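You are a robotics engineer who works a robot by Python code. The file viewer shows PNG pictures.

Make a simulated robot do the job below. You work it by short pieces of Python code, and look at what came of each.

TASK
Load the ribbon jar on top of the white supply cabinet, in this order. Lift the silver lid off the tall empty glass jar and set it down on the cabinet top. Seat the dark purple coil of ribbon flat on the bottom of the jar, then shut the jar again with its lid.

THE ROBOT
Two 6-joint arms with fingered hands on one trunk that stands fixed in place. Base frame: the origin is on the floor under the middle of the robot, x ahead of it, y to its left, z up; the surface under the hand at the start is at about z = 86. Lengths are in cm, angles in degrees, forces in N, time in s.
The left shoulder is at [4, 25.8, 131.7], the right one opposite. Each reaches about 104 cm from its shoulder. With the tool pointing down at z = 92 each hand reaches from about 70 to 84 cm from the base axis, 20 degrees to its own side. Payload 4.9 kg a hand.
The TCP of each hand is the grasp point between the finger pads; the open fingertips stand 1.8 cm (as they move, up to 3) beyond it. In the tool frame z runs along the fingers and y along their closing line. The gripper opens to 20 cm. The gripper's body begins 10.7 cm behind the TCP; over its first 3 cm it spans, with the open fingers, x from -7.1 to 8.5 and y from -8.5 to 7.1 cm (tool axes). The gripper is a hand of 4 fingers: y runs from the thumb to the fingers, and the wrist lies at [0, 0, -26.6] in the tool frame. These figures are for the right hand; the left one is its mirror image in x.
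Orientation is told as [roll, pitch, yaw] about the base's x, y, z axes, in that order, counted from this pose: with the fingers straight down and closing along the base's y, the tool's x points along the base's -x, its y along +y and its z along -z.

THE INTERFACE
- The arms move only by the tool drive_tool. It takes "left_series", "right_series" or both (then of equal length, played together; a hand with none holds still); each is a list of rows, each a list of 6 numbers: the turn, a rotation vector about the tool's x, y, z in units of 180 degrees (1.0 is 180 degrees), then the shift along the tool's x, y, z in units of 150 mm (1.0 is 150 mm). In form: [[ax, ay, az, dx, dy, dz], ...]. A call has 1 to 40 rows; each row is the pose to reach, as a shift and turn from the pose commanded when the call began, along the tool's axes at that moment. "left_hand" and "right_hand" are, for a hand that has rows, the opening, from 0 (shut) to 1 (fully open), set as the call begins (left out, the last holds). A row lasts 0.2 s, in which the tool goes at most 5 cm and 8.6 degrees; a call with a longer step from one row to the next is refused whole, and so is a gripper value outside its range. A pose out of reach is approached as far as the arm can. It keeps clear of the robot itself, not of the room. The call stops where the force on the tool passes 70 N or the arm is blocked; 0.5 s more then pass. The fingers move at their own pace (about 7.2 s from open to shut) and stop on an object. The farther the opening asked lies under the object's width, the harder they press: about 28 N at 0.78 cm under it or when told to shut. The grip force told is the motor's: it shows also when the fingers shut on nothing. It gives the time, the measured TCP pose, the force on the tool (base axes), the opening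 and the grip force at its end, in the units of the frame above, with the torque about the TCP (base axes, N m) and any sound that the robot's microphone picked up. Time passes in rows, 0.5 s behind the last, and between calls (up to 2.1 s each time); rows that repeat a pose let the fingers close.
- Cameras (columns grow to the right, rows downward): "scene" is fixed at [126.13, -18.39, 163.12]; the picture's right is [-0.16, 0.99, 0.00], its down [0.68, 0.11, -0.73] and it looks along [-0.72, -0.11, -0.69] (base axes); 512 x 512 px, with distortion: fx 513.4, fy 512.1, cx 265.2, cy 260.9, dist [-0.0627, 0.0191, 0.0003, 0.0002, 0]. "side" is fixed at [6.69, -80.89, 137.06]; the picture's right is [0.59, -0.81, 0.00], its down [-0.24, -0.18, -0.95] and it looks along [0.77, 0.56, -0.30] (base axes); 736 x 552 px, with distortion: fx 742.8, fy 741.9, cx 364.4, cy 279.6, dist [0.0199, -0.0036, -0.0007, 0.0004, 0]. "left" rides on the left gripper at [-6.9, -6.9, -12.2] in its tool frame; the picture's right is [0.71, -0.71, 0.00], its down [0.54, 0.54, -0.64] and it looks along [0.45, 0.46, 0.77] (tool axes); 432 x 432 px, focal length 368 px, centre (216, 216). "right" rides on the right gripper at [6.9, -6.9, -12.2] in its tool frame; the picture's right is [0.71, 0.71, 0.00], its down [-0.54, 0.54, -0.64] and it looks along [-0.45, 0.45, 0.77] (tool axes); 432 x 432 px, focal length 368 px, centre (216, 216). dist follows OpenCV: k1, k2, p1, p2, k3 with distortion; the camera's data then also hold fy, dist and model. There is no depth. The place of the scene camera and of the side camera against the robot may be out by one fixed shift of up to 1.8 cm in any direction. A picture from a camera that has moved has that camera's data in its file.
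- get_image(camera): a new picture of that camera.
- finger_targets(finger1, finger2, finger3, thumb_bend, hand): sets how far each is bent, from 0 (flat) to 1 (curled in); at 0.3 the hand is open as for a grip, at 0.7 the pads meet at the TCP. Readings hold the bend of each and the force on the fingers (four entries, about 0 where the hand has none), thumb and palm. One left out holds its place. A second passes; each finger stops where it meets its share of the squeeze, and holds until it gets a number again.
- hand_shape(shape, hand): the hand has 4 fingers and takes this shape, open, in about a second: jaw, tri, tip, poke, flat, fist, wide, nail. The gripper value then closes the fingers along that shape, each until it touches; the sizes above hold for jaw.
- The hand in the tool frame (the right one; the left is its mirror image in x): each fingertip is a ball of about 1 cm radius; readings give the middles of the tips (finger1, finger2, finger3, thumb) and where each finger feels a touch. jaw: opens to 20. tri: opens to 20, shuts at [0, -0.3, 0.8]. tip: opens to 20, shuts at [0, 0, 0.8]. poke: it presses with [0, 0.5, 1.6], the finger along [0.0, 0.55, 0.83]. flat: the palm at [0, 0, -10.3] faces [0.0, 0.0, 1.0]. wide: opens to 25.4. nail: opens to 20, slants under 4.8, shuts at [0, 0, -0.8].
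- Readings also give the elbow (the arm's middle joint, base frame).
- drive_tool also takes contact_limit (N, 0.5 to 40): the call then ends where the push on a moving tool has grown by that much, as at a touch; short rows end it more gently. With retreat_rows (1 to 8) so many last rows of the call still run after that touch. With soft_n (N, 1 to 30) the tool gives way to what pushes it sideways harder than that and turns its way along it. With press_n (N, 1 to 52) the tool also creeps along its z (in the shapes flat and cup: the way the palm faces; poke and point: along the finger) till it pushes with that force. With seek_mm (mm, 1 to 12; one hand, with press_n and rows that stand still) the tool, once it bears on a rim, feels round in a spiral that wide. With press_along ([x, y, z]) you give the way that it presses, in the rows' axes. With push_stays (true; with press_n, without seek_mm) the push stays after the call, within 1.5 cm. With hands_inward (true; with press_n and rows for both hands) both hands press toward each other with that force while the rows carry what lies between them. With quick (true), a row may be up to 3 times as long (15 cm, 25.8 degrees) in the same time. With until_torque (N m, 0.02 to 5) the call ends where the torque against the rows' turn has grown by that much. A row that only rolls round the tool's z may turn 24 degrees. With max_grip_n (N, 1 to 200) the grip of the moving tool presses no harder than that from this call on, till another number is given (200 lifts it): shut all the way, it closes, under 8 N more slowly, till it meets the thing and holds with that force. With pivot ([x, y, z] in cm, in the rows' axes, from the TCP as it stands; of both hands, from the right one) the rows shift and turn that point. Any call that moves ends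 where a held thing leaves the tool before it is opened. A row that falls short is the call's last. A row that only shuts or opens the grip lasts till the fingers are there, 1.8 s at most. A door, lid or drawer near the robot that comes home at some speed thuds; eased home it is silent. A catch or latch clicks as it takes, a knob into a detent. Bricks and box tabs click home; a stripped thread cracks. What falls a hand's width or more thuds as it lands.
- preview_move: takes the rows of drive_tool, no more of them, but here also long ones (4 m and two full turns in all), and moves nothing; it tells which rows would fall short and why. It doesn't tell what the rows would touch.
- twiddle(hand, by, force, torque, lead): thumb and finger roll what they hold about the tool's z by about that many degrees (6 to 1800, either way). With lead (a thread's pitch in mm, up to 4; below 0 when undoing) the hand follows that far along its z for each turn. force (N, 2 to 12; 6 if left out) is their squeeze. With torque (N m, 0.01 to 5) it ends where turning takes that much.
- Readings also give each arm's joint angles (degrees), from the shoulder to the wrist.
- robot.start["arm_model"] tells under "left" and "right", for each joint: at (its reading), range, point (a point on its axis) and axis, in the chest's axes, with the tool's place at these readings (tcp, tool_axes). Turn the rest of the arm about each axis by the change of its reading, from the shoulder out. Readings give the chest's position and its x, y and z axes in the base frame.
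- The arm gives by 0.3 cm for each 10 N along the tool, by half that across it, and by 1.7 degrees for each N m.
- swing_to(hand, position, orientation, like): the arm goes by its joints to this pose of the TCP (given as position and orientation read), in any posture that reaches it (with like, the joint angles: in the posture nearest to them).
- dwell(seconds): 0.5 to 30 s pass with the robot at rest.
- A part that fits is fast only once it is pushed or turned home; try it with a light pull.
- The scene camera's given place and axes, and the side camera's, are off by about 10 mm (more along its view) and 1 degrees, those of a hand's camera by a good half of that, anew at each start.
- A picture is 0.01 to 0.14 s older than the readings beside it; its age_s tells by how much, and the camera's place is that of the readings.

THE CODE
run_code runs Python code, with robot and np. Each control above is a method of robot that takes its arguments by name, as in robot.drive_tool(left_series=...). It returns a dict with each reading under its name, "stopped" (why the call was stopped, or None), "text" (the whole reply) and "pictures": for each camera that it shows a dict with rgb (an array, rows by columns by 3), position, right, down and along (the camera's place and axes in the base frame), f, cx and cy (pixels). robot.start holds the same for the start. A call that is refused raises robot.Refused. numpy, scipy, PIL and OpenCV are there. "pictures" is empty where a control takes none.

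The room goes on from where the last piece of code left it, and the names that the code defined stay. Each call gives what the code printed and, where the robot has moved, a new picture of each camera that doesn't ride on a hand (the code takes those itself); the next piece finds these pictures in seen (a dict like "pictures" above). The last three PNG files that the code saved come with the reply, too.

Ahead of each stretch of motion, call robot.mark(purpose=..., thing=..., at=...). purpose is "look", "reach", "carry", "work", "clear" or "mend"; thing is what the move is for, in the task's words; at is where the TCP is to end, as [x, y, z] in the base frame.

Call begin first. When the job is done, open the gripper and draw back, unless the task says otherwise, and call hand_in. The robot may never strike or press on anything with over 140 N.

Request:
begin()

```text
The code runs in /workdir/runs/start0.
t: 0.0
left_position: [73.73, -0.69, 118.66]
left_orientation: [-0.1, 0.1, -27.0]
left_force: [0.8, 0.3, 0.1]
left_torque: [0.0, -0.01, 0.03]
left_opening: 19.97
left_grasp_force: 0.0
left_shape: jaw
left_bend: [0.3, 0.3, 0.3, 0.3]
left_finger forces: [0.0, 0.0, 0.0, 0.0, 0.1, 0.0]
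left_fingertips: [[-11.05, -0.07, 0.79], [-0.05, 10.99, 0.84], [11.01, 0.07, 0.8], [0.07, -10.96, 0.85]]
left_joint angles: [83.2, -21.5, 0.0, 32.5, 64.9, -156.8, 150.8]
left_elbow: [38.96, 11.83, 130.69]
right_position: [44.64, -50.98, 126.37]
right_orientation: [0.0, 0.0, -27.0]
right_force: [-0.1, 0.5, 0.2]
right_torque: [0.01, -0.01, 0.02]
right_opening: 19.97
right_grasp_force: 0.1
right_shape: jaw
right_bend: [0.3, 0.3, 0.3, 0.3]
right_finger forces: [0.0, 0.0, 0.1, 0.0, 0.1, 0.1]
right_fingertips: [[10.89, -0.01, 0.81], [0.0, 10.94, 0.8], [-10.93, 0.03, 0.82], [-0.03, -11.05, 0.83]]
right_joint angles: [5.6, 124.4, 0.0, 104.6, -88.7, 105.7, 95.6]
right_elbow: [5.01, -56.61, 153.04]
chest position: [-0.02, -0.04, 131.73]
chest axes: [[1.0, 0.0, 0.0], [0.0, 1.0, 0.0], [0.0, 0.0, 1.0]]
at 0 s; pictures: scene, side
```

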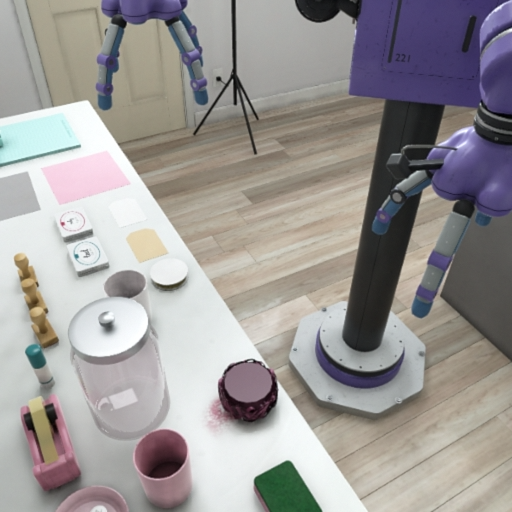

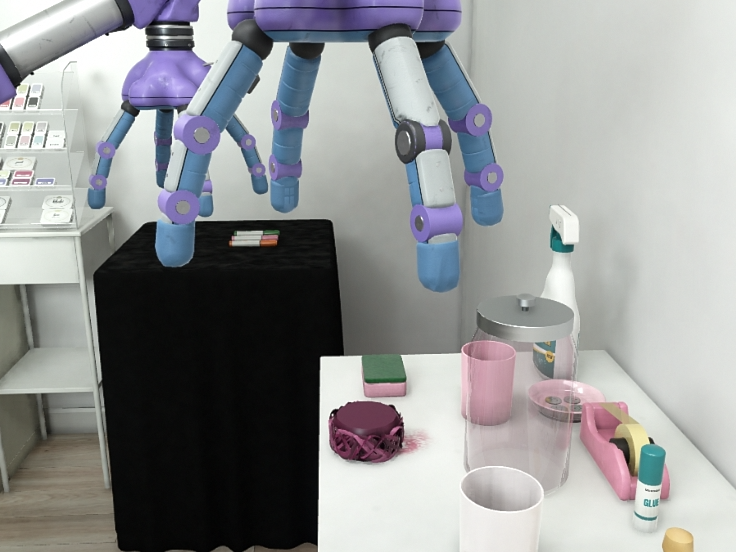

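```python
from PIL import Image
import json
print(robot.start.keys())
print(robot.start['arm_model'])
P={}
for c in ['scene','side','left','right']:
    r=robot.get_image(camera=c)
    P[c]=r['pictures'][c]
    print(c,{k:v for k,v in P[c].items() if k!='rgb'})
    Image.fromarray(P[c]['rgb']).save(f'{c}0.png')
def up(p,box,s,name):
    im=Image.fromarray(p['rgb']).crop(box); im=im.resize((im.width*s,im.height*s),Image.LANCZOS); im.save(name)
up(P['scene'],(0,200,312,512),3,'a.png')
up(P['left'],(0,0,432,432),2,'b.png')
up(P['right'],(0,0,432,432),2,'c.png')
```

```text
dict_keys(['stopped', 'text', 't', 'left_position', 'left_orientation', 'left_force', 'left_torque', 'left_opening', 'left_grasp_force', 'left_shape', 'left_bend', 'left_finger forces', 'left_fingertips', 'left_joint angles', 'left_elbow', 'right_position', 'right_orientation', 'right_force', 'right_torque', 'right_opening', 'right_grasp_force', 'right_shape', 'right_bend', 'right_finger forces', 'right_fingertips', 'right_joint angles', 'right_elbow', 'chest position', 'chest axes', 'pictures', 'arm_model'])
{'left': {'at': [83.16, -21.45, 0.0, 32.45, 64.91, -156.82, 150.75], 'range': [[-66.0, 170.0], [-23.0, 147.0], [0.0, 0.0], [2.0, 144.0], [-164.0, 164.0], [-164.0, 164.0], [-172.0, 172.0]], 'point': [[4.0, 18.16, 0.0], [4.0, 25.81, 0.0], [14.35, 21.72, -1.24], [38.87, 12.16, -0.88], [50.91, 7.59, 1.77], [73.74, -0.76, 13.65], [73.74, -0.76, 8.15]], 'axis': [[0.0, -1.0, 0.0], [0.1191, 0.0, 0.9929], [0.0, 0.0, 0.0], [-0.3631, -0.9307, 0.0435], [-0.8437, 0.3086, -0.4393], [-0.8654, -0.0335, 0.5], [-0.0002, -0.0002, 1.0]], 'slides': [False, False, False, False, False, False, False], 'tcp': [73.74, -0.75, -12.92], 'tool_axes': [[-0.8907, 0.4545, -0.0001], [0.4545, 0.8907, 0.0003], [0.0002, 0.0002, -1.0]]},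 'right': {'at': [5.63, 124.38, 0.0, 104.64, -88.74, 105.7, 95.65], 'range': [[-66.0, 170.0], [-23.0, 147.0], [0.0, 0.0], [2.0, 144.0], [-164.0, 164.0], [-164.0, 164.0], [-172.0, 172.0]], 'point': [[4.0, -18.17, 0.0], [4.0, -25.81, 0.0], [3.38, -35.05, 6.29], [5.19, -56.61, 21.29], [18.28, -56.57, 22.56], [44.71, -50.93, 21.28], [44.71, -50.93, 15.78]], 'axis': [[0.0, -1.0, 0.0], [-0.9952, 0.0, -0.0981], [0.0, 0.0, 0.0], [-0.081, 0.5647, 0.8213], [0.9769, 0.2085, -0.0471], [0.3158, 0.8063, -0.5001], [0.0001, 0.0, -1.0]], 'slides': [False, False, False, False, False, False, False], 'tcp': [44.71, -50.93, -5.29], 'tool_axes': [[-0.8908, 0.4544, -0.0001], [0.4544, 0.8908, 0.0001], [0.0001, 0.0, -1.0]]}}
scene {'position': array([126.13, -18.39, 163.12]), 'right': array([-0.158 ,  0.9874,  0.    ]), 'down': array([ 0.6783,  0.1085, -0.7268]), 'along': array([-0.7176, -0.1148, -0.6869]), 'f': 513.4, 'cx': 265.2, 'cy': 260.9, 'fy': 512.1, 'dist': array([-0.0627,  0.0191,  0.0003,  0.0002,  0.    ]), 'model': 'radial', 'age_s': 0.092}
side {'position': array([  6.69, -80.89, 137.06]), 'right': array([ 0.5912, -0.8065,  0.    ]), 'down': array([-0.2398, -0.1758, -0.9548]), 'along': array([ 0.77  ,  0.5645, -0.2973]), 'f': 742.8, 'cx': 364.4, 'cy': 279.6, 'fy': 741.9, 'dist': array([ 0.0199, -0.0036, -0.0007,  0.0004,  0.    ]), 'model': 'radial', 'age_s': 0.093}
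left {'position': array([ 76.69, -10.1 , 130.74]), 'right': array([-0.9513, -0.3082, -0.001 ]), 'down': array([-0.2366,  0.7282,  0.6433]), 'along': array([-0.1976,  0.6122, -0.7656]), 'f': 367.8, 'cx': 216.0, 'cy': 216.0, 'age_s': 0.086}
right {'position': array([ 35.46, -53.93, 138.69]), 'right': array([-3.085e-01,  9.512e-01, -1.000e-04]), 'down': array([0.7285, 0.2364, 0.643 ]), 'along': array([ 0.6116,  0.1982, -0.7659]), 'f': 367.8, 'cx': 216.0, 'cy': 216.0, 'age_s': 0.086}
at 0 s; pictures: a.png, b.png, c.png
```

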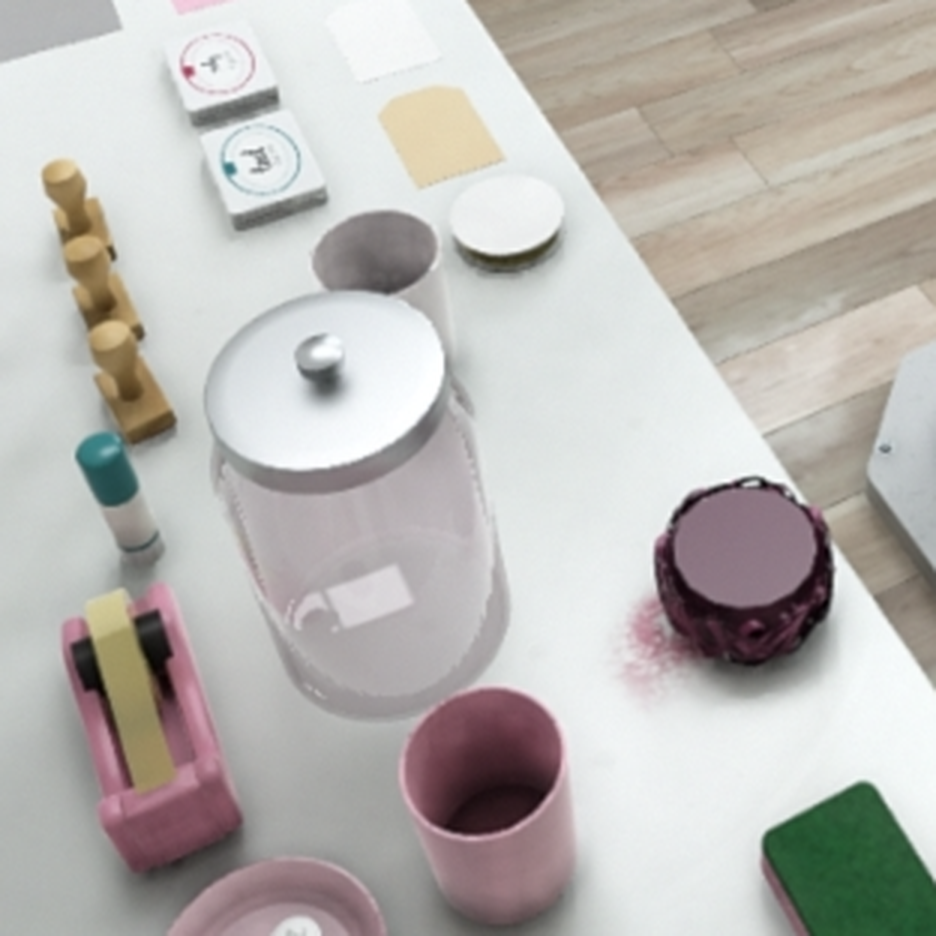

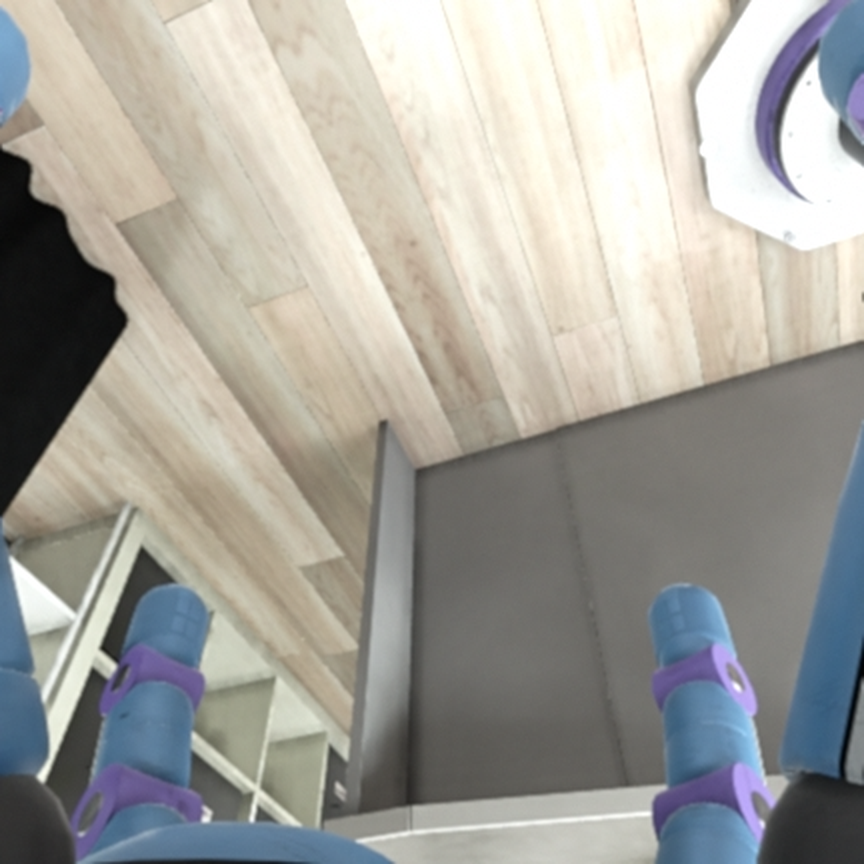

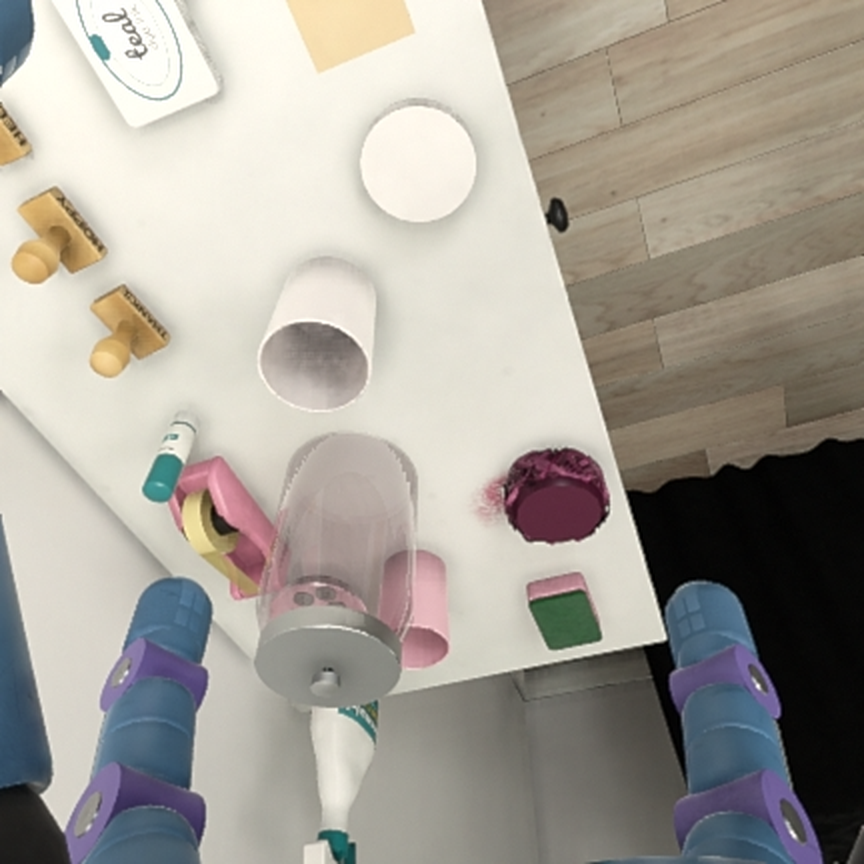

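```python
import cv2
from scipy.spatial.transform import Rotation as Rot
from scipy.optimize import least_squares
from PIL import ImageDraw
def K(p): return np.array([[p['f'],0,p['cx']],[0,p.get('fy',p['f']),p['cy']],[0,0,1.]])
def RR(p):
    M=np.array([p['right'],p['down'],p['along']],float); u,s,v=np.linalg.svd(M); return u@v
def ray(p,uv):
    d=np.array(p.get('dist',np.zeros(5)),float)
    n=cv2.undistortPoints(np.array([[uv]],float),K(p),d)[0,0]
    v=RR(p).T@np.array([n[0],n[1],1]); return np.array(p['position'],float),v/np.linalg.norm(v)
def proj(p,X):
    X=np.atleast_2d(np.array(X,float)); Y=(X-p['position'])@RR(p).T
    d=np.array(p.get('dist',np.zeros(5)),float)
    return cv2.projectPoints(Y,np.zeros(3),np.zeros(3),K(p),d)[0][:,0]
def onz(p,uv,z):
    o,v=ray(p,uv); return o+v*(z-o[2])/v[2]
def tri(obs):
    A=np.zeros((3,3));b=np.zeros(3)
    for p,uv in obs:
        o,v=ray(p,uv);M=np.eye(3)-np.outer(v,v);A+=M;b+=M@o
    X=np.linalg.solve(A,b)
    return X,[np.round(proj(p,X)[0]-uv,1) for p,uv in obs]
def zoom(p,box,s,name,pts=None,grid=10):
    im=Image.fromarray(p['rgb']).crop(box); im=im.resize((im.width*s,im.height*s),Image.BICUBIC)
    d=ImageDraw.Draw(im)
    if grid:
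      for x in range((box[0]//grid+1)*grid,box[2],grid):
        X=(x-box[0]+.5)*s; d.line([X,0,X,8],fill='red'); d.text((X-8,10),str(x),fill='red')
        for y in range((box[1]//grid+1)*grid,box[3],grid):
            Y=(y-box[1]+.5)*s; d.ellipse([X-1,Y-1,X+1,Y+1],fill='red')
      for y in range((box[1]//grid+1)*grid,box[3],grid):
        Y=(y-box[1]+.5)*s; d.line([0,Y,8,Y],fill='red'); d.text((10,Y-5),str(y),fill='red')
    if pts is not None:
        for u,v in pts:
            X=(u-box[0]+.5)*s;Y=(v-box[1]+.5)*s; d.ellipse([X-1,Y-1,X+1,Y+1],fill='lime')
    im.save(name)
zoom(P['side'],(440,280,610,510),5,'a.png')
zoom(P['side'],(315,385,435,475),8,'b.png')
zoom(P['scene'],(55,285,185,450),6,'c.png')
```

```text
at 0 s; pictures: a.png, b.png, c.png
```

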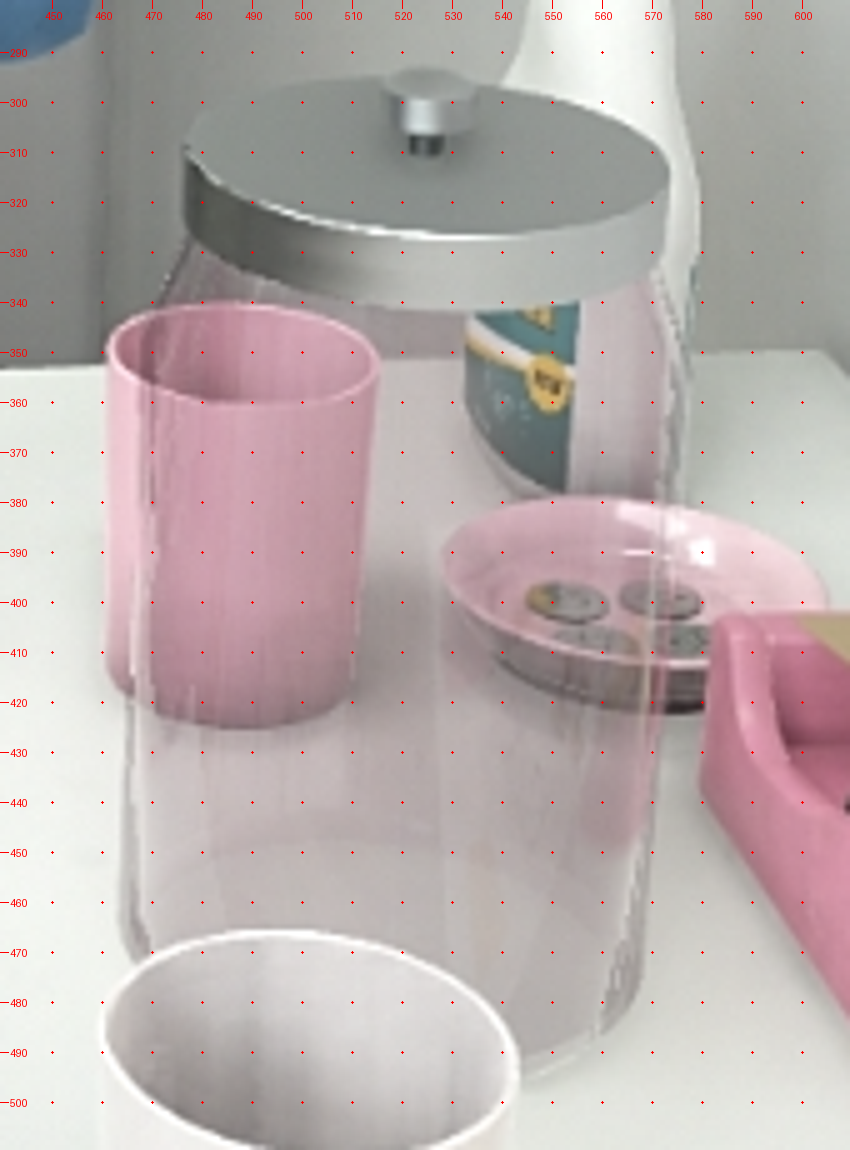

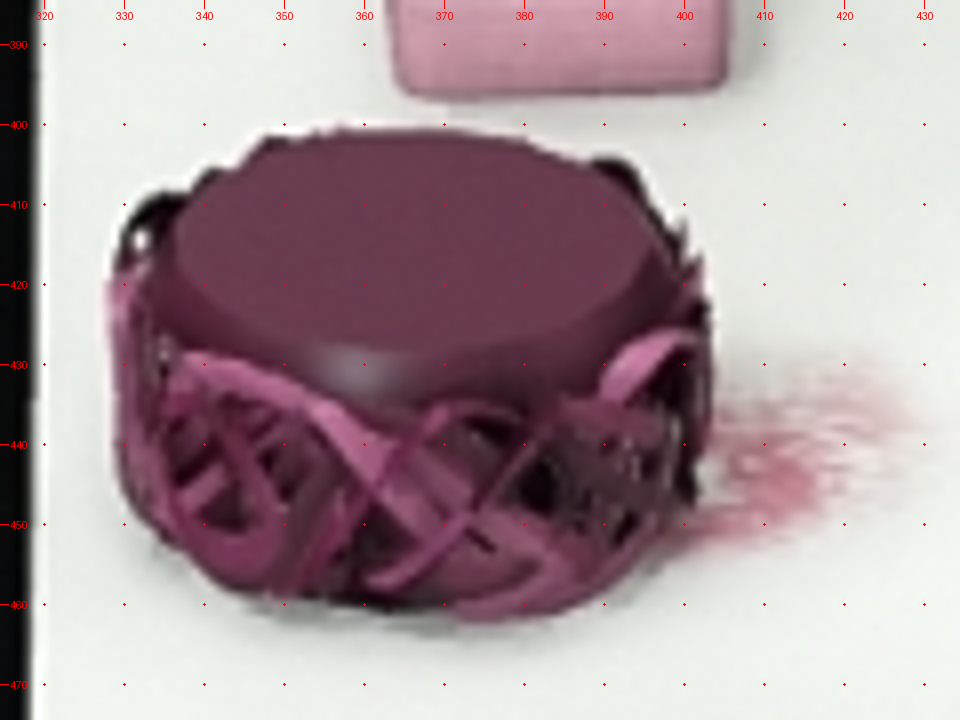

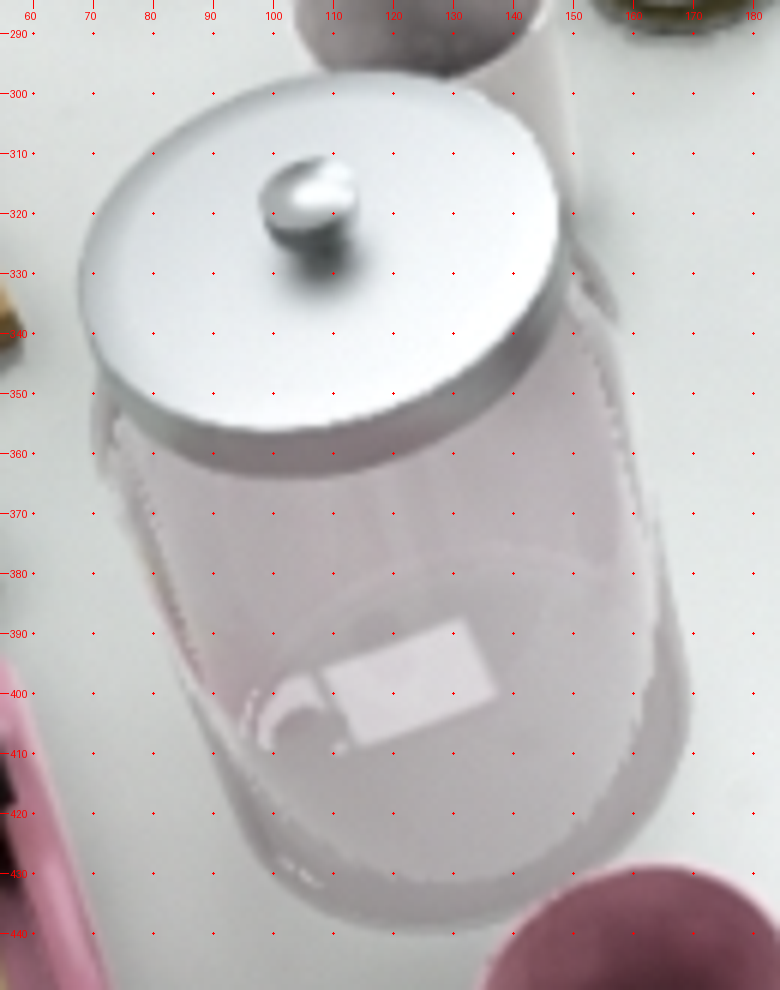

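```python
zoom(P['right'],(115,205,235,365),6,'a.png')
zoom(P['right'],(235,210,345,335),8,'b.png')
zoom(P['scene'],(205,345,325,512),6,'c.png')
```

```text
at 0 s; pictures: a.png, b.png, c.png
```

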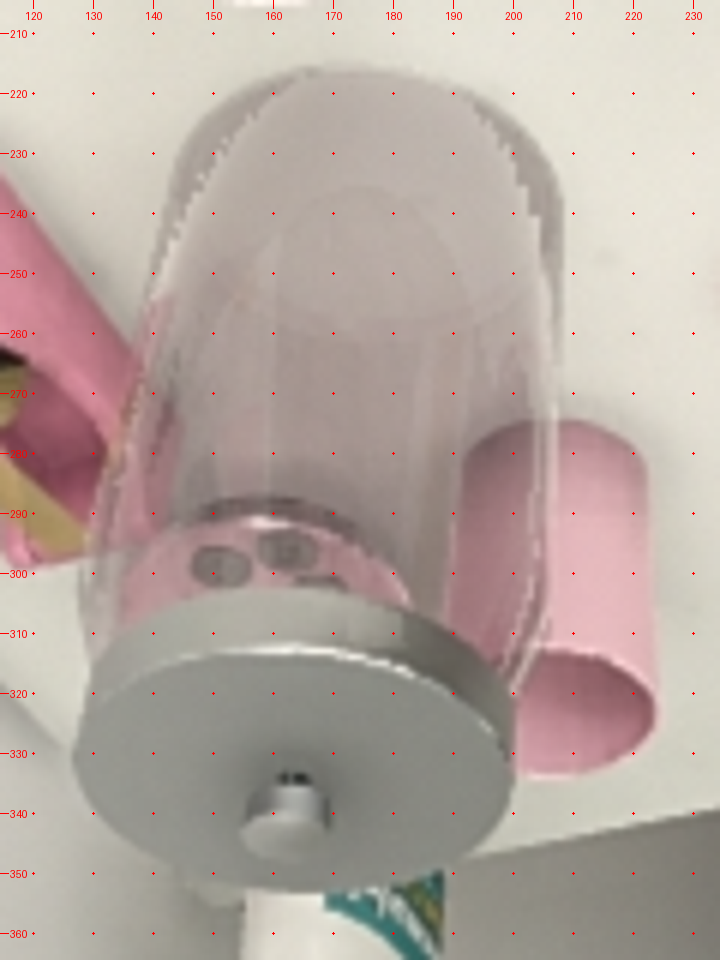

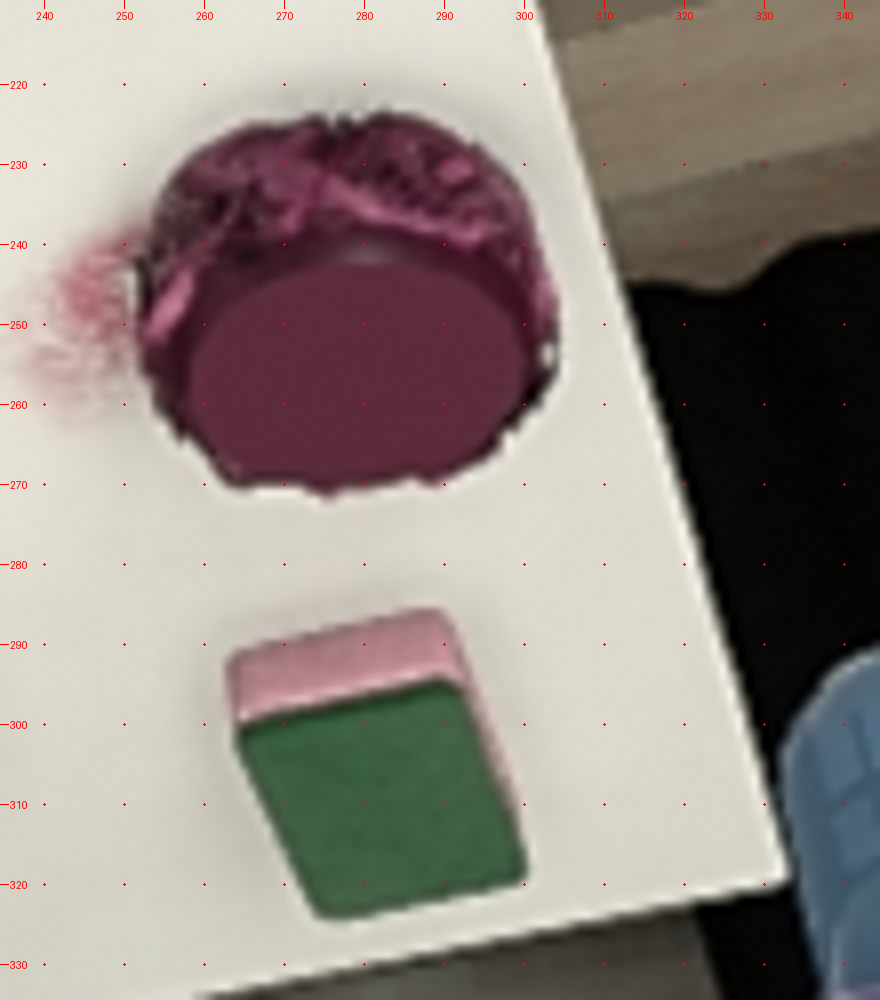

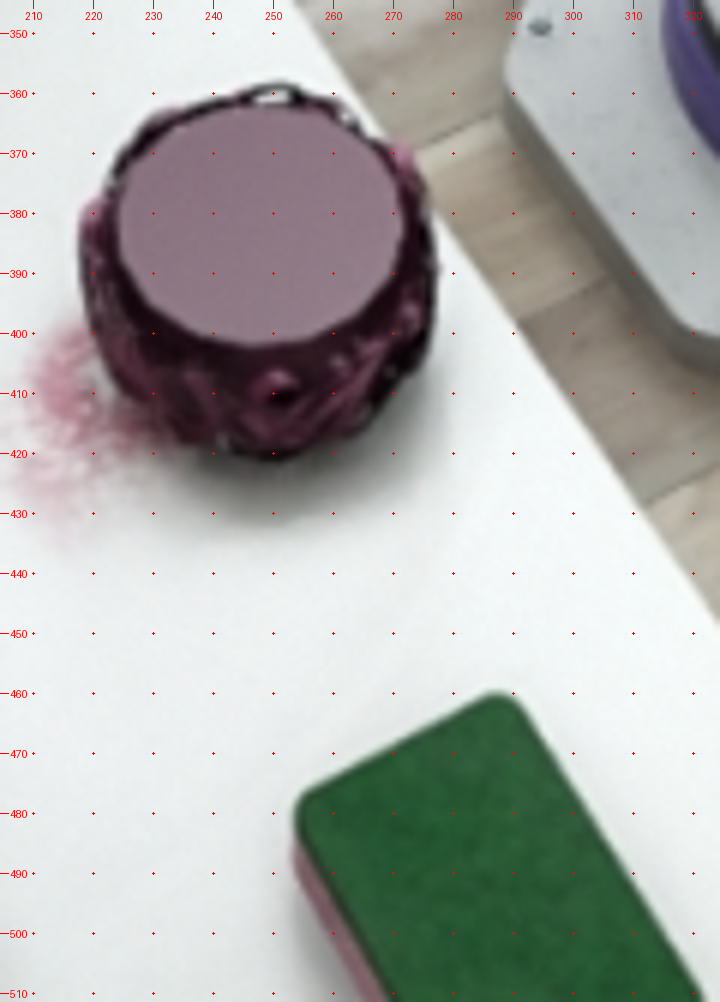

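```python
F={
'knob':dict(scene=(105.8,316.5),side=(525.5,296),right=(162,344)),
'lid':dict(scene=(108,325.3),side=(525,309.7),right=(163.3,333.5)),
'coil':dict(scene=(247.7,381.5),side=(365.8,414),right=(279.2,256.5)),
'whitecup':dict(scene=(125.3,284),side=(502,488),right=(157.3,183)),
'pinkcup':dict(scene=(161,453.5),side=(488,350),right=(204.5,323.3)),
'glue':dict(scene=(33,351),side=(653,450),right=(78.5,245.5)),
'sp1':dict(scene=(253,477.5),side=(406.5,376.5),right=(263.5,301)),
'sp2':dict(scene=(289,458.5),side=(362.5,378),right=(291.5,295)),
}
for k,o in F.items():
    print(k,*tri([(P[c],uv) for c,uv in o.items()]))
def Rof(ori): return Rot.from_euler('xyz',ori,degrees=True).as_matrix()@np.diag([-1,1,-1.])
def tips(r,h): return np.array(r[h+'_position'])+np.array(r[h+'_fingertips'])@Rof(r[h+'_orientation']).T
T=np.vstack([tips(robot.start,'left'),tips(robot.start,'right')]);print(T)
print(proj(P['side'],T),proj(P['scene'],T),proj(P['right'],T[4:]))
zoom(P['side'],(70,160,520,310),3,'a.png',proj(P['side'],T),grid=0)
zoom(P['scene'],(0,0,512,350),2,'b.png',proj(P['scene'],T),grid=0)
zoom(P['right'],(0,0,432,432),2,'c.png',proj(P['right'],T[4:]),grid=0)
```

```text
knob [ 84.60876763 -46.89246109 109.42539001] [array([2. , 0.9]), array([-2.4, -1.8]), array([-3.8, -0.6])]
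lid [ 84.70793636 -46.90230744 107.66331393] [array([2.2, 0.8]), array([-2.5, -1.6]), array([-3.9, -0.5])]
coil [ 79.27612958 -28.06331796  90.6389023 ] [array([ 4.5, -0.7]), array([ 0.9, -2.9]), array([-3.8, -2.3])]
whitecup [ 66.30438834 -53.4701843   95.8763245 ] [array([1.7, 1.4]), array([-4.8, -4.5]), array([-5.8, -2.2])]
pinkcup [ 96.37234413 -37.0654812   96.25167229] [array([ 3.7, -0. ]), array([ 0.5, -2.1]), array([-2.3, -1.3])]
glue [ 83.00129459 -63.21529939  95.52441529] [array([2.5, 1.8]), array([-4.8, -2.9]), array([-5.8, -0.9])]
sp1 [ 94.5159254  -24.59836638  89.30809218] [array([ 4.4, -1. ]), array([ 0.6, -1.3]), array([-2.8, -1. ])]
sp2 [ 90.59065807 -19.61959417  89.20261954] [array([ 5.5, -1.8]), array([ 3.1, -1.6]), array([-2.2, -1.8])]
[[ 83.54197351  -5.7695604  117.8508387 ]
 [ 78.76189656   9.07882179 117.80073416]
 [ 63.94993424   4.37018806 117.87909633]
 [ 68.68993575 -10.42430083 117.82925353]
 [ 34.93239905 -46.04495352 125.56      ]
 [ 49.60665607 -41.23238863 125.57      ]
 [ 54.39232102 -55.91538597 125.55      ]
 [ 39.65013517 -60.83924181 125.54      ]]
[[259.46474883 187.59840839]
 [165.48057571 181.96455816]
 [ 98.96646791 200.50246219]
 [203.52017936 208.73697857]
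 [175.25769407 247.80096477]
 [280.92753491 200.22786681]
 [474.86913392 213.35435664]
 [425.80471842 271.66208161]] [[427.79076096 306.40181381]
 [546.89642649 291.70041653]
 [489.41098163 213.66665368]
 [386.53407885 223.89938462]
 [195.83407838  59.4078901 ]
 [201.22069842  95.68304236]
 [105.31181949 103.25414383]
 [111.09095629  65.30109356]] [[465.560827   -10.6876827 ]
 [349.74652718 300.4474441 ]
 [ 82.25307961 300.37212853]
 [-40.73230515 -13.71482277]]
at 0 s; pictures: a.png, b.png, c.png
```

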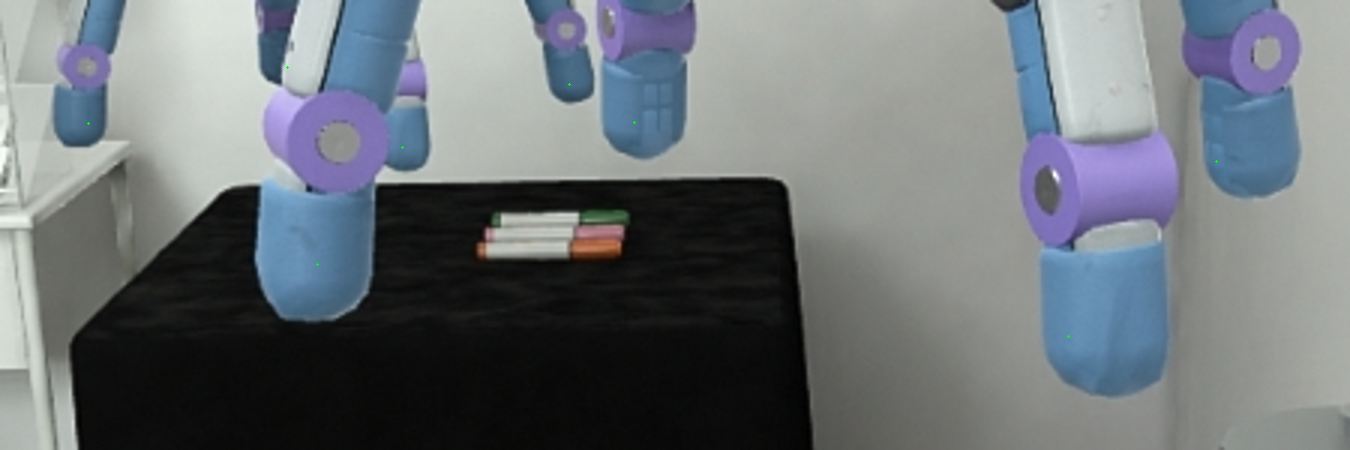

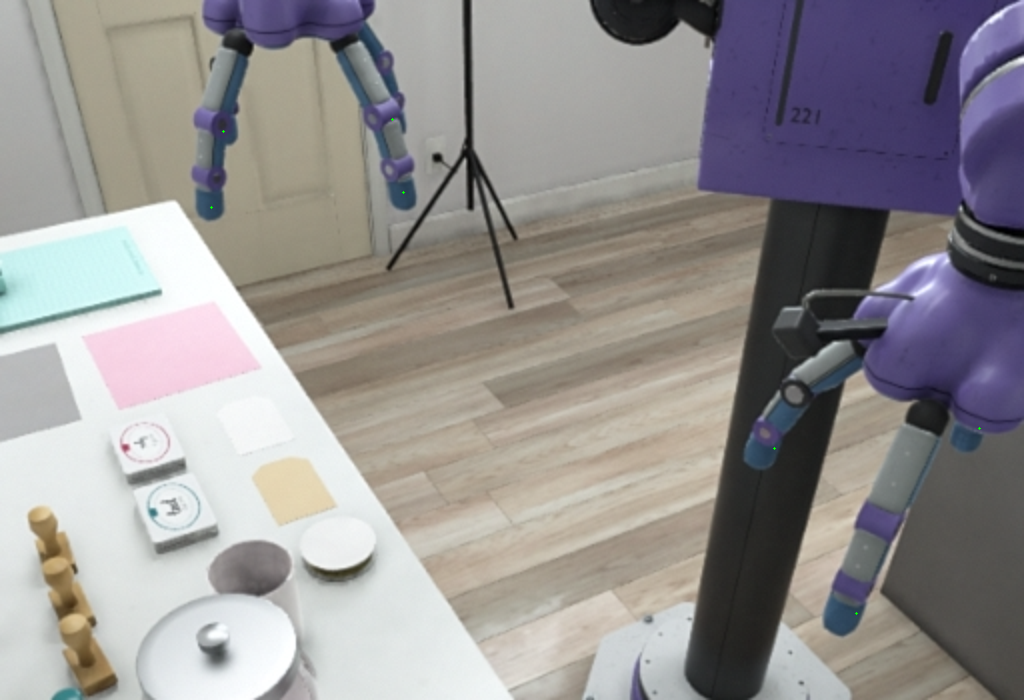

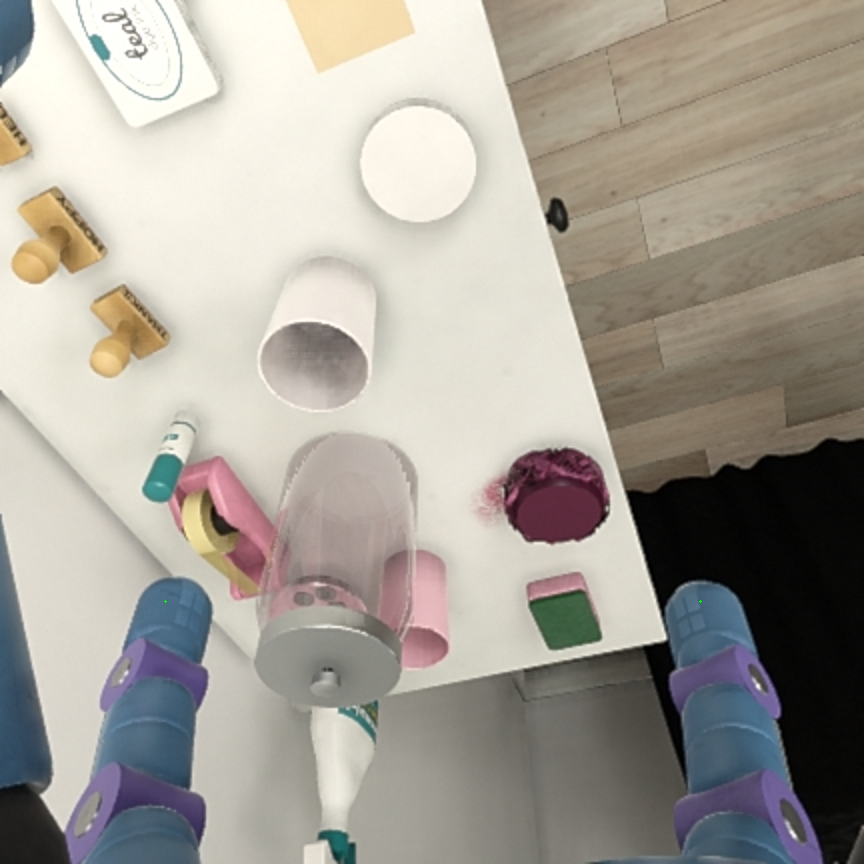

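```python
zoom(P['scene'],(0,190,200,390),5,'a.png')
zoom(P['right'],(0,0,250,260),4,'b.png')
zoom(P['side'],(300,330,736,552),3,'c.png',grid=20)
```

```text
at 0 s; pictures: a.png, b.png, c.png
```

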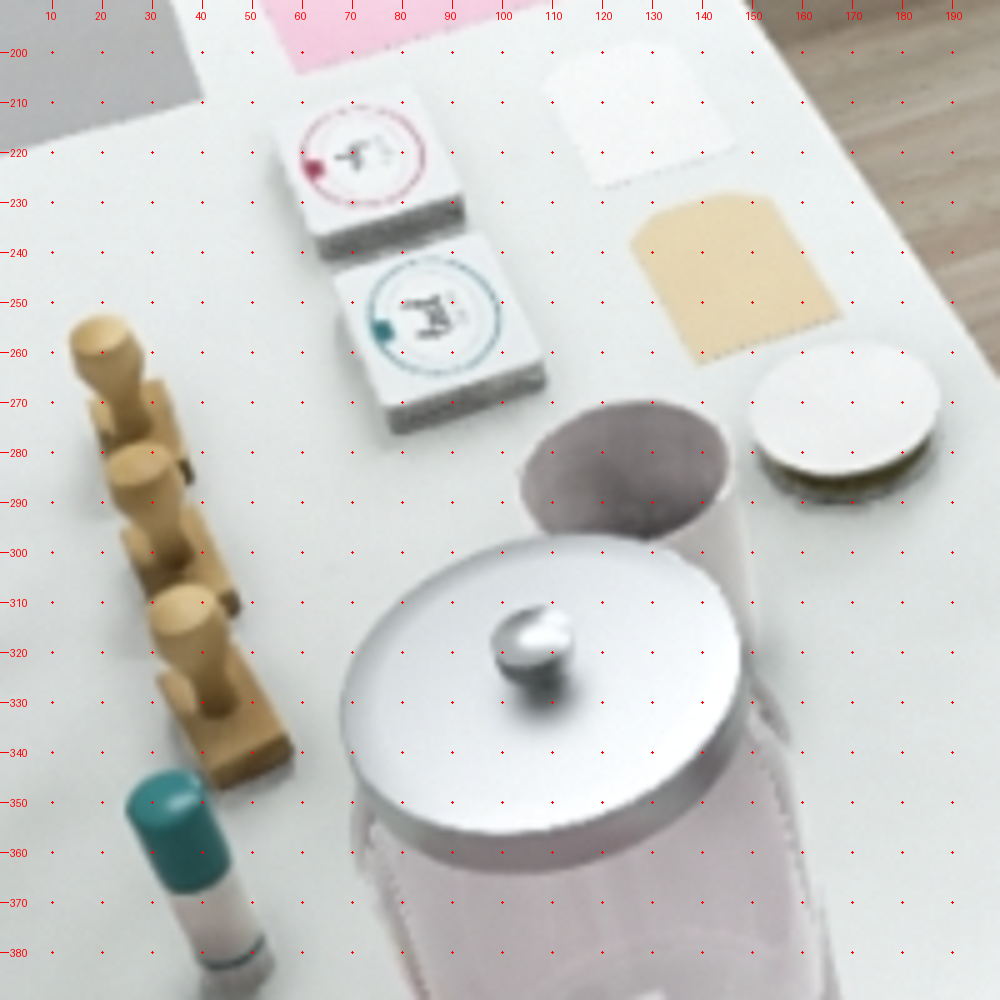

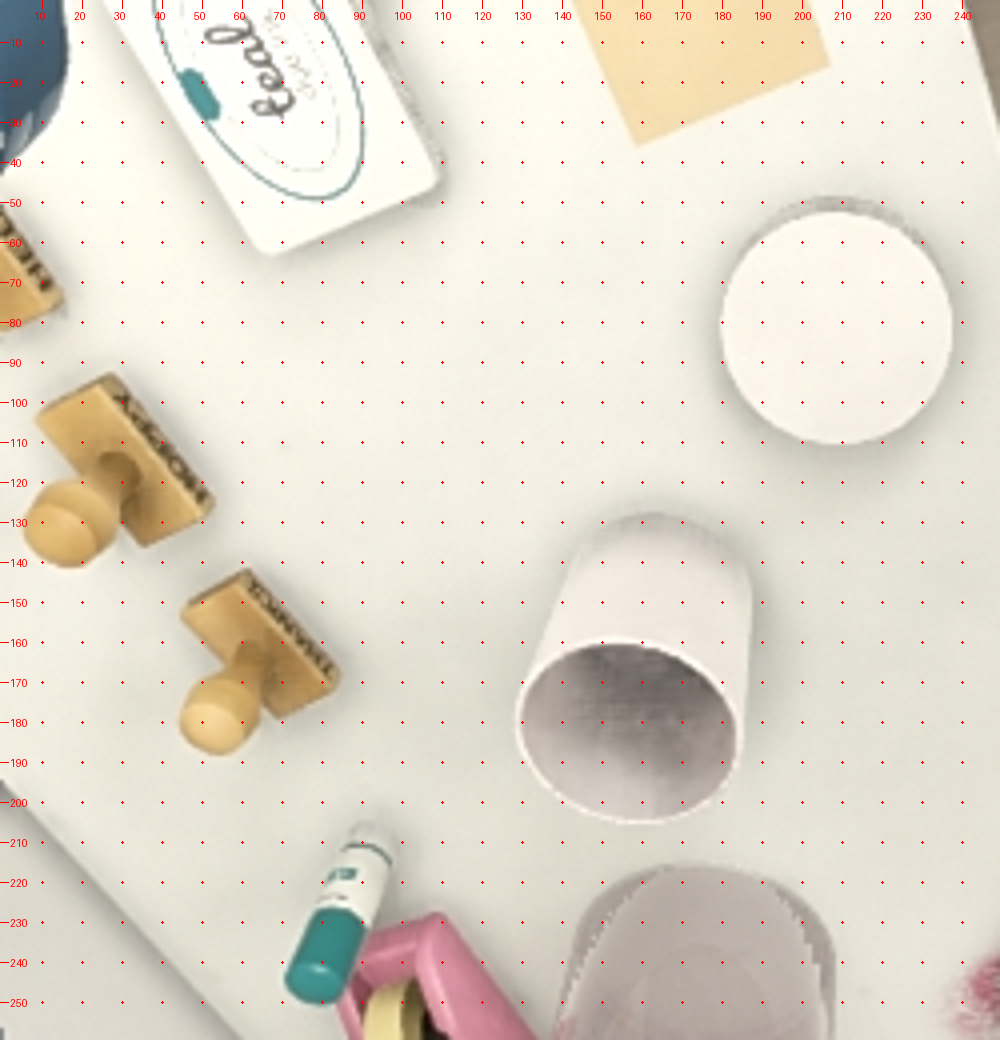

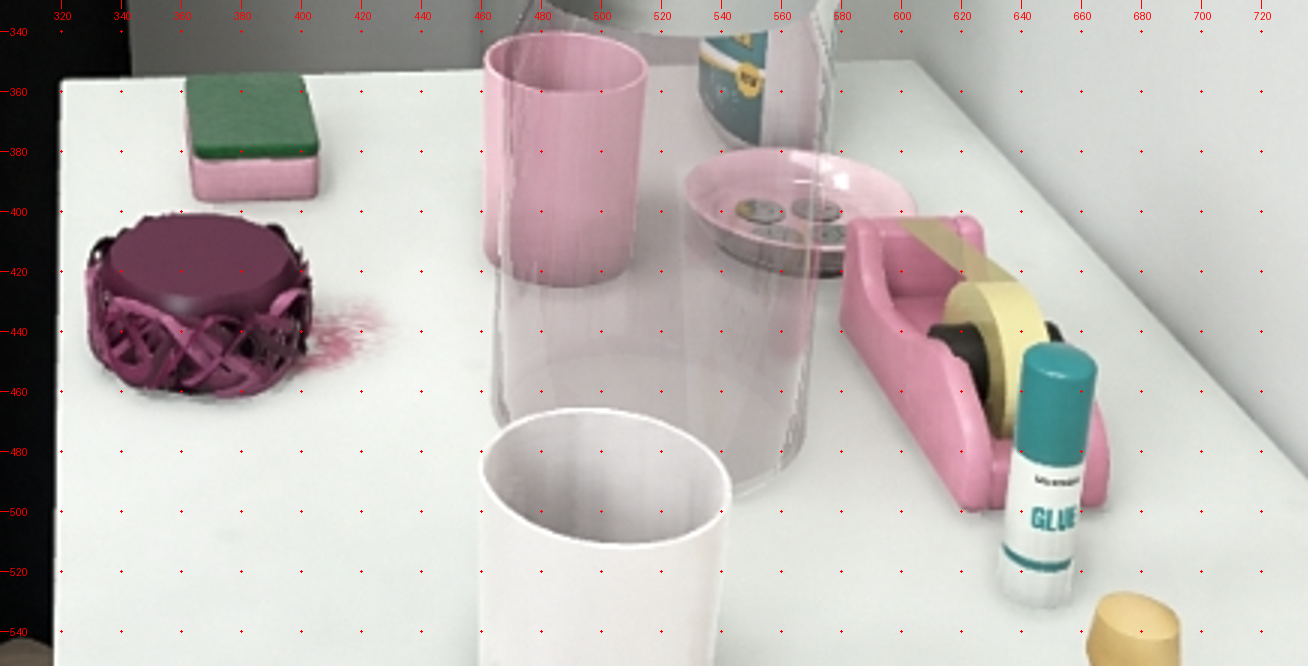

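```python
P['right']['tcp']=np.array(robot.start['right_position'])
F.update({
'whitecup':dict(scene=(124.5,283.5),side=(501.7,488),right=(156.7,183)),
'glue':dict(scene=(32.3,349),side=(652.7,449.5),right=(78,245.5)),
'tag1':dict(scene=(139,262.7),right=(158.7,36.3)),
'tag2':dict(scene=(168.3,252.7),right=(207.3,15.7)),
'spool':dict(scene=(168.3,271),right=(208.5,82)),
'tealdot':dict(scene=(76,255.7),right=(49.5,23)),
'stamp1':dict(scene=(36.5,311.3),right=(52.5,181.5),side=(678.5,534.5)),
'stamp2':dict(scene=(27.5,282),right=(14.5,133)),
'corner':dict(side=(319.7,356),right=(333.3,319.5)),
})
known=[('side',T[2],(96.2,200.2)),('side',T[3],(204.5,207.8)),('side',T[0],(259.8,186.2)),('side',T[4],(174.8,247.8)),('side',T[5],(284.5,198.8)),('side',T[6],(486.5,211.2)),('side',T[7],(438.2,272.8)),
('scene',T[6],(104,102.5)),('scene',T[5],(200.5,97.5)),('scene',T[3],(380,226.5)),('scene',T[0],(420.5,308)),('scene',T[2],(482,218)),
('right',T[6],(86.5,305.5)),('right',T[5],(351.5,307.5))]
def adj(p,x):
    q=dict(p); M=RR(p); q['position']=np.array(p['position'])+M.T@x[:3]
    M2=Rot.from_rotvec(np.radians(x[3:6])).as_matrix()@M
    q['right'],q['down'],q['along']=M2; return q
cams=['scene','side','right','left']
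def ctype(c): return [k for k in cams if c.startswith(k)][0]
def BA():
    names=list(F)
    x0=np.r_[np.zeros(24),np.concatenate([tri([(P[c],uv) for c,uv in F[k].items()])[0] for k in names])]
    def res(x):
        Q={c:adj(P[c],x[6*cams.index(ctype(c)):][:6]) for c in P}
        r=[x[:12]/np.array([1,1,1.3,.7,.7,.7]*2),x[12:24]/np.array([.4,.4,.5,.4,.4,.4]*2)]
        for i,k in enumerate(names):
            for c,uv in F[k].items(): r.append((proj(Q[c],x[24+3*i:27+3*i])[0]-uv)/(1.5 if k.startswith('sp') and k!='spool' else .7))
        for c,X,uv in known: r.append((proj(Q[c],X)[0]-uv)/(3 if ctype(c) in('right','left') else 1.2))
        zs=[x[26+3*names.index(k)] for k in ['tag1','tag2','corner']]
        r.append(np.diff(zs)/.05)
        return np.concatenate(r)
    s=least_squares(res,x0,loss='soft_l1')
    C={c:s.x[6*i:6*i+6] for i,c in enumerate(cams)}
    return C,{k:s.x[24+3*i:27+3*i] for i,k in enumerate(names)},s
np.set_printoptions(precision=2,suppress=True,linewidth=150)
C,X,s=BA(); print(C); [print(k,v) for k,v in X.items()]; print(s.fun)
Q={c:adj(P[c],C[ctype(c)]) for c in P}
def circ(c,r,z,n=60):
    a=np.linspace(0,2*np.pi,n,endpoint=False); return np.c_[c[0]+r*np.cos(a),c[1]+r*np.sin(a),np.full(n,z)]
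def axd(p,uv,c):
    o,v=ray(p,uv); t=((np.array(c[:2])-o[:2])@v[:2])/(v[:2]@v[:2]); Y=o+t*v; return np.linalg.norm(Y[:2]-c[:2]).round(2),Y[2].round(2)
for nm,c,uv,k in [('lidL','side',(476.2,310),'lid'),('lidR','side',(573.7,314),'lid'),('jarL','side',(466.3,380),'lid'),('jarR','side',(576.5,370),'lid'),('jarL','side',(463.3,455),'lid'),('jarR','side',(568.5,470),'lid'),('neckL','side',(478,327),'lid'),('neckR','side',(571,332),'lid'),('knobL','side',(516.3,298),'lid'),('knobR','side',(535,298),'lid'),
 ('lidL','scene',(67.5,332),'lid'),('lidR','scene',(147.5,318),'lid'),
 ('coilL','side',(328.3,425),'coil'),('coilR','side',(403.5,430),'coil'),('topL','side',(336,414),'coil'),('topR','side',(395.7,414),'coil'),('coreL','side',(332.5,421),'coil'),('coreR','side',(399,421),'coil'),
 ('coilL','scene',(217.7,385),'coil'),('coilR','scene',(277.5,388),'coil'),('coilL','right',(251.5,250),'coil'),('coilR','right',(304.3,251),'coil')]:
    print(nm,c,axd(Q[c],uv,X[k]))
```

```text
{'scene': array([ 0.51,  0.7 , -0.48, -0.59, -0.25,  1.07]), 'side': array([-0.6 , -0.09,  1.89,  0.04, -0.13, -0.15]), 'right': array([-0.23, -0.31, -0.16, -0.07, -0.01,  0.71]), 'left': array([0., 0., 0., 0., 0., 0.])}
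knob [ 84.65 -46.34 109.13]
lid [ 84.75 -46.34 107.38]
coil [ 79.13 -27.51  90.49]
whitecup [ 66.16 -53.1   95.92]
pinkcup [ 96.41 -36.31  95.92]
glue [ 82.88 -62.61  95.52]
sp1 [ 94.48 -23.87  89.09]
sp2 [ 90.5  -18.93  88.98]
tag1 [ 50.18 -57.71  85.7 ]
tag2 [ 45.78 -52.33  85.7 ]
spool [ 53.23 -49.74  87.5 ]
tealdot [ 52.51 -70.98  87.68]
stamp1 [ 73.15 -67.93  92.95]
stamp2 [ 66.49 -73.26  92.91]
corner [99.24 -3.04 85.7 ]
[ 0.51  0.7  -0.37 -0.84 -0.35  1.53 -0.6  -0.09  1.45  0.05 -0.19 -0.21 -0.56 -0.78 -0.32 -0.19 -0.04  1.77  0.    0.    0.    0.    0.    0.
 -0.06  0.01  0.04 -0.1   0.1  -0.12 -0.09 -0.08 -0.08  0.33  0.02  0.39  0.7  -0.21  0.11  0.13 -0.57  0.14 -0.26  0.22 -0.41 -0.1  -0.4  -0.11
 -0.   -0.05  0.76 -0.14  1.51 -0.27  0.83  0.14  0.27 -0.14 -0.25 -0.04 -0.22 -0.   -0.26  0.37  0.03  0.68  0.49 -0.27  1.09  0.41  0.43  0.31
 -0.34  0.14  0.21 -0.07 -0.03  0.03  0.02 -0.01  0.12 -0.01 -0.08  0.   -0.05 -0.01  0.03 -0.01 -0.46 -0.13  0.01  0.18 -0.23  0.16  0.06  0.02
 -0.04  0.01  0.01 -0.41 -0.04 -0.4   0.01 -0.32 -1.19  0.11  0.01  0.14  0.49  0.18 -0.4  -0.23 -0.89  0.27  0.44 -0.32  0.16 -0.11 -0.79 -0.56
  0.33  0.11 -1.11  0.25  0.52  0.43 -0.2  -0.5  -0.02 -0.05 -0.04 -0.05]
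lidL side (np.float64(5.6), np.float64(107.06))
lidR side (np.float64(5.46), np.float64(107.43))
jarL side (np.float64(6.4), np.float64(98.01))
jarR side (np.float64(6.32), np.float64(100.59))
jarL side (np.float64(6.39), np.float64(87.7))
jarR side (np.float64(6.42), np.float64(87.32))
neckL side (np.float64(5.3), np.float64(104.93))
neckR side (np.float64(5.34), np.float64(105.21))
knobL side (np.float64(1.07), np.float64(108.77))
knobR side (np.float64(1.04), np.float64(108.93))
lidL scene (np.float64(5.3), np.float64(109.06))
lidR scene (np.float64(5.52), np.float64(107.04))
coilL side (np.float64(4.97), np.float64(89.04))
coilR side (np.float64(4.98), np.float64(88.3))
topL side (np.float64(3.93), np.float64(90.6))
topR side (np.float64(3.92), np.float64(90.59))
coreL side (np.float64(4.41), np.float64(89.6))
coreR side (np.float64(4.37), np.float64(89.59))
coilL scene (np.float64(5.07), np.float64(90.36))
coilR scene (np.float64(4.92), np.float64(89.11))
coilL right (np.float64(4.97), np.float64(88.17))
coilR right (np.float64(4.79), np.float64(90.46))
at 0 s; pictures: none, as the robot has not moved
```

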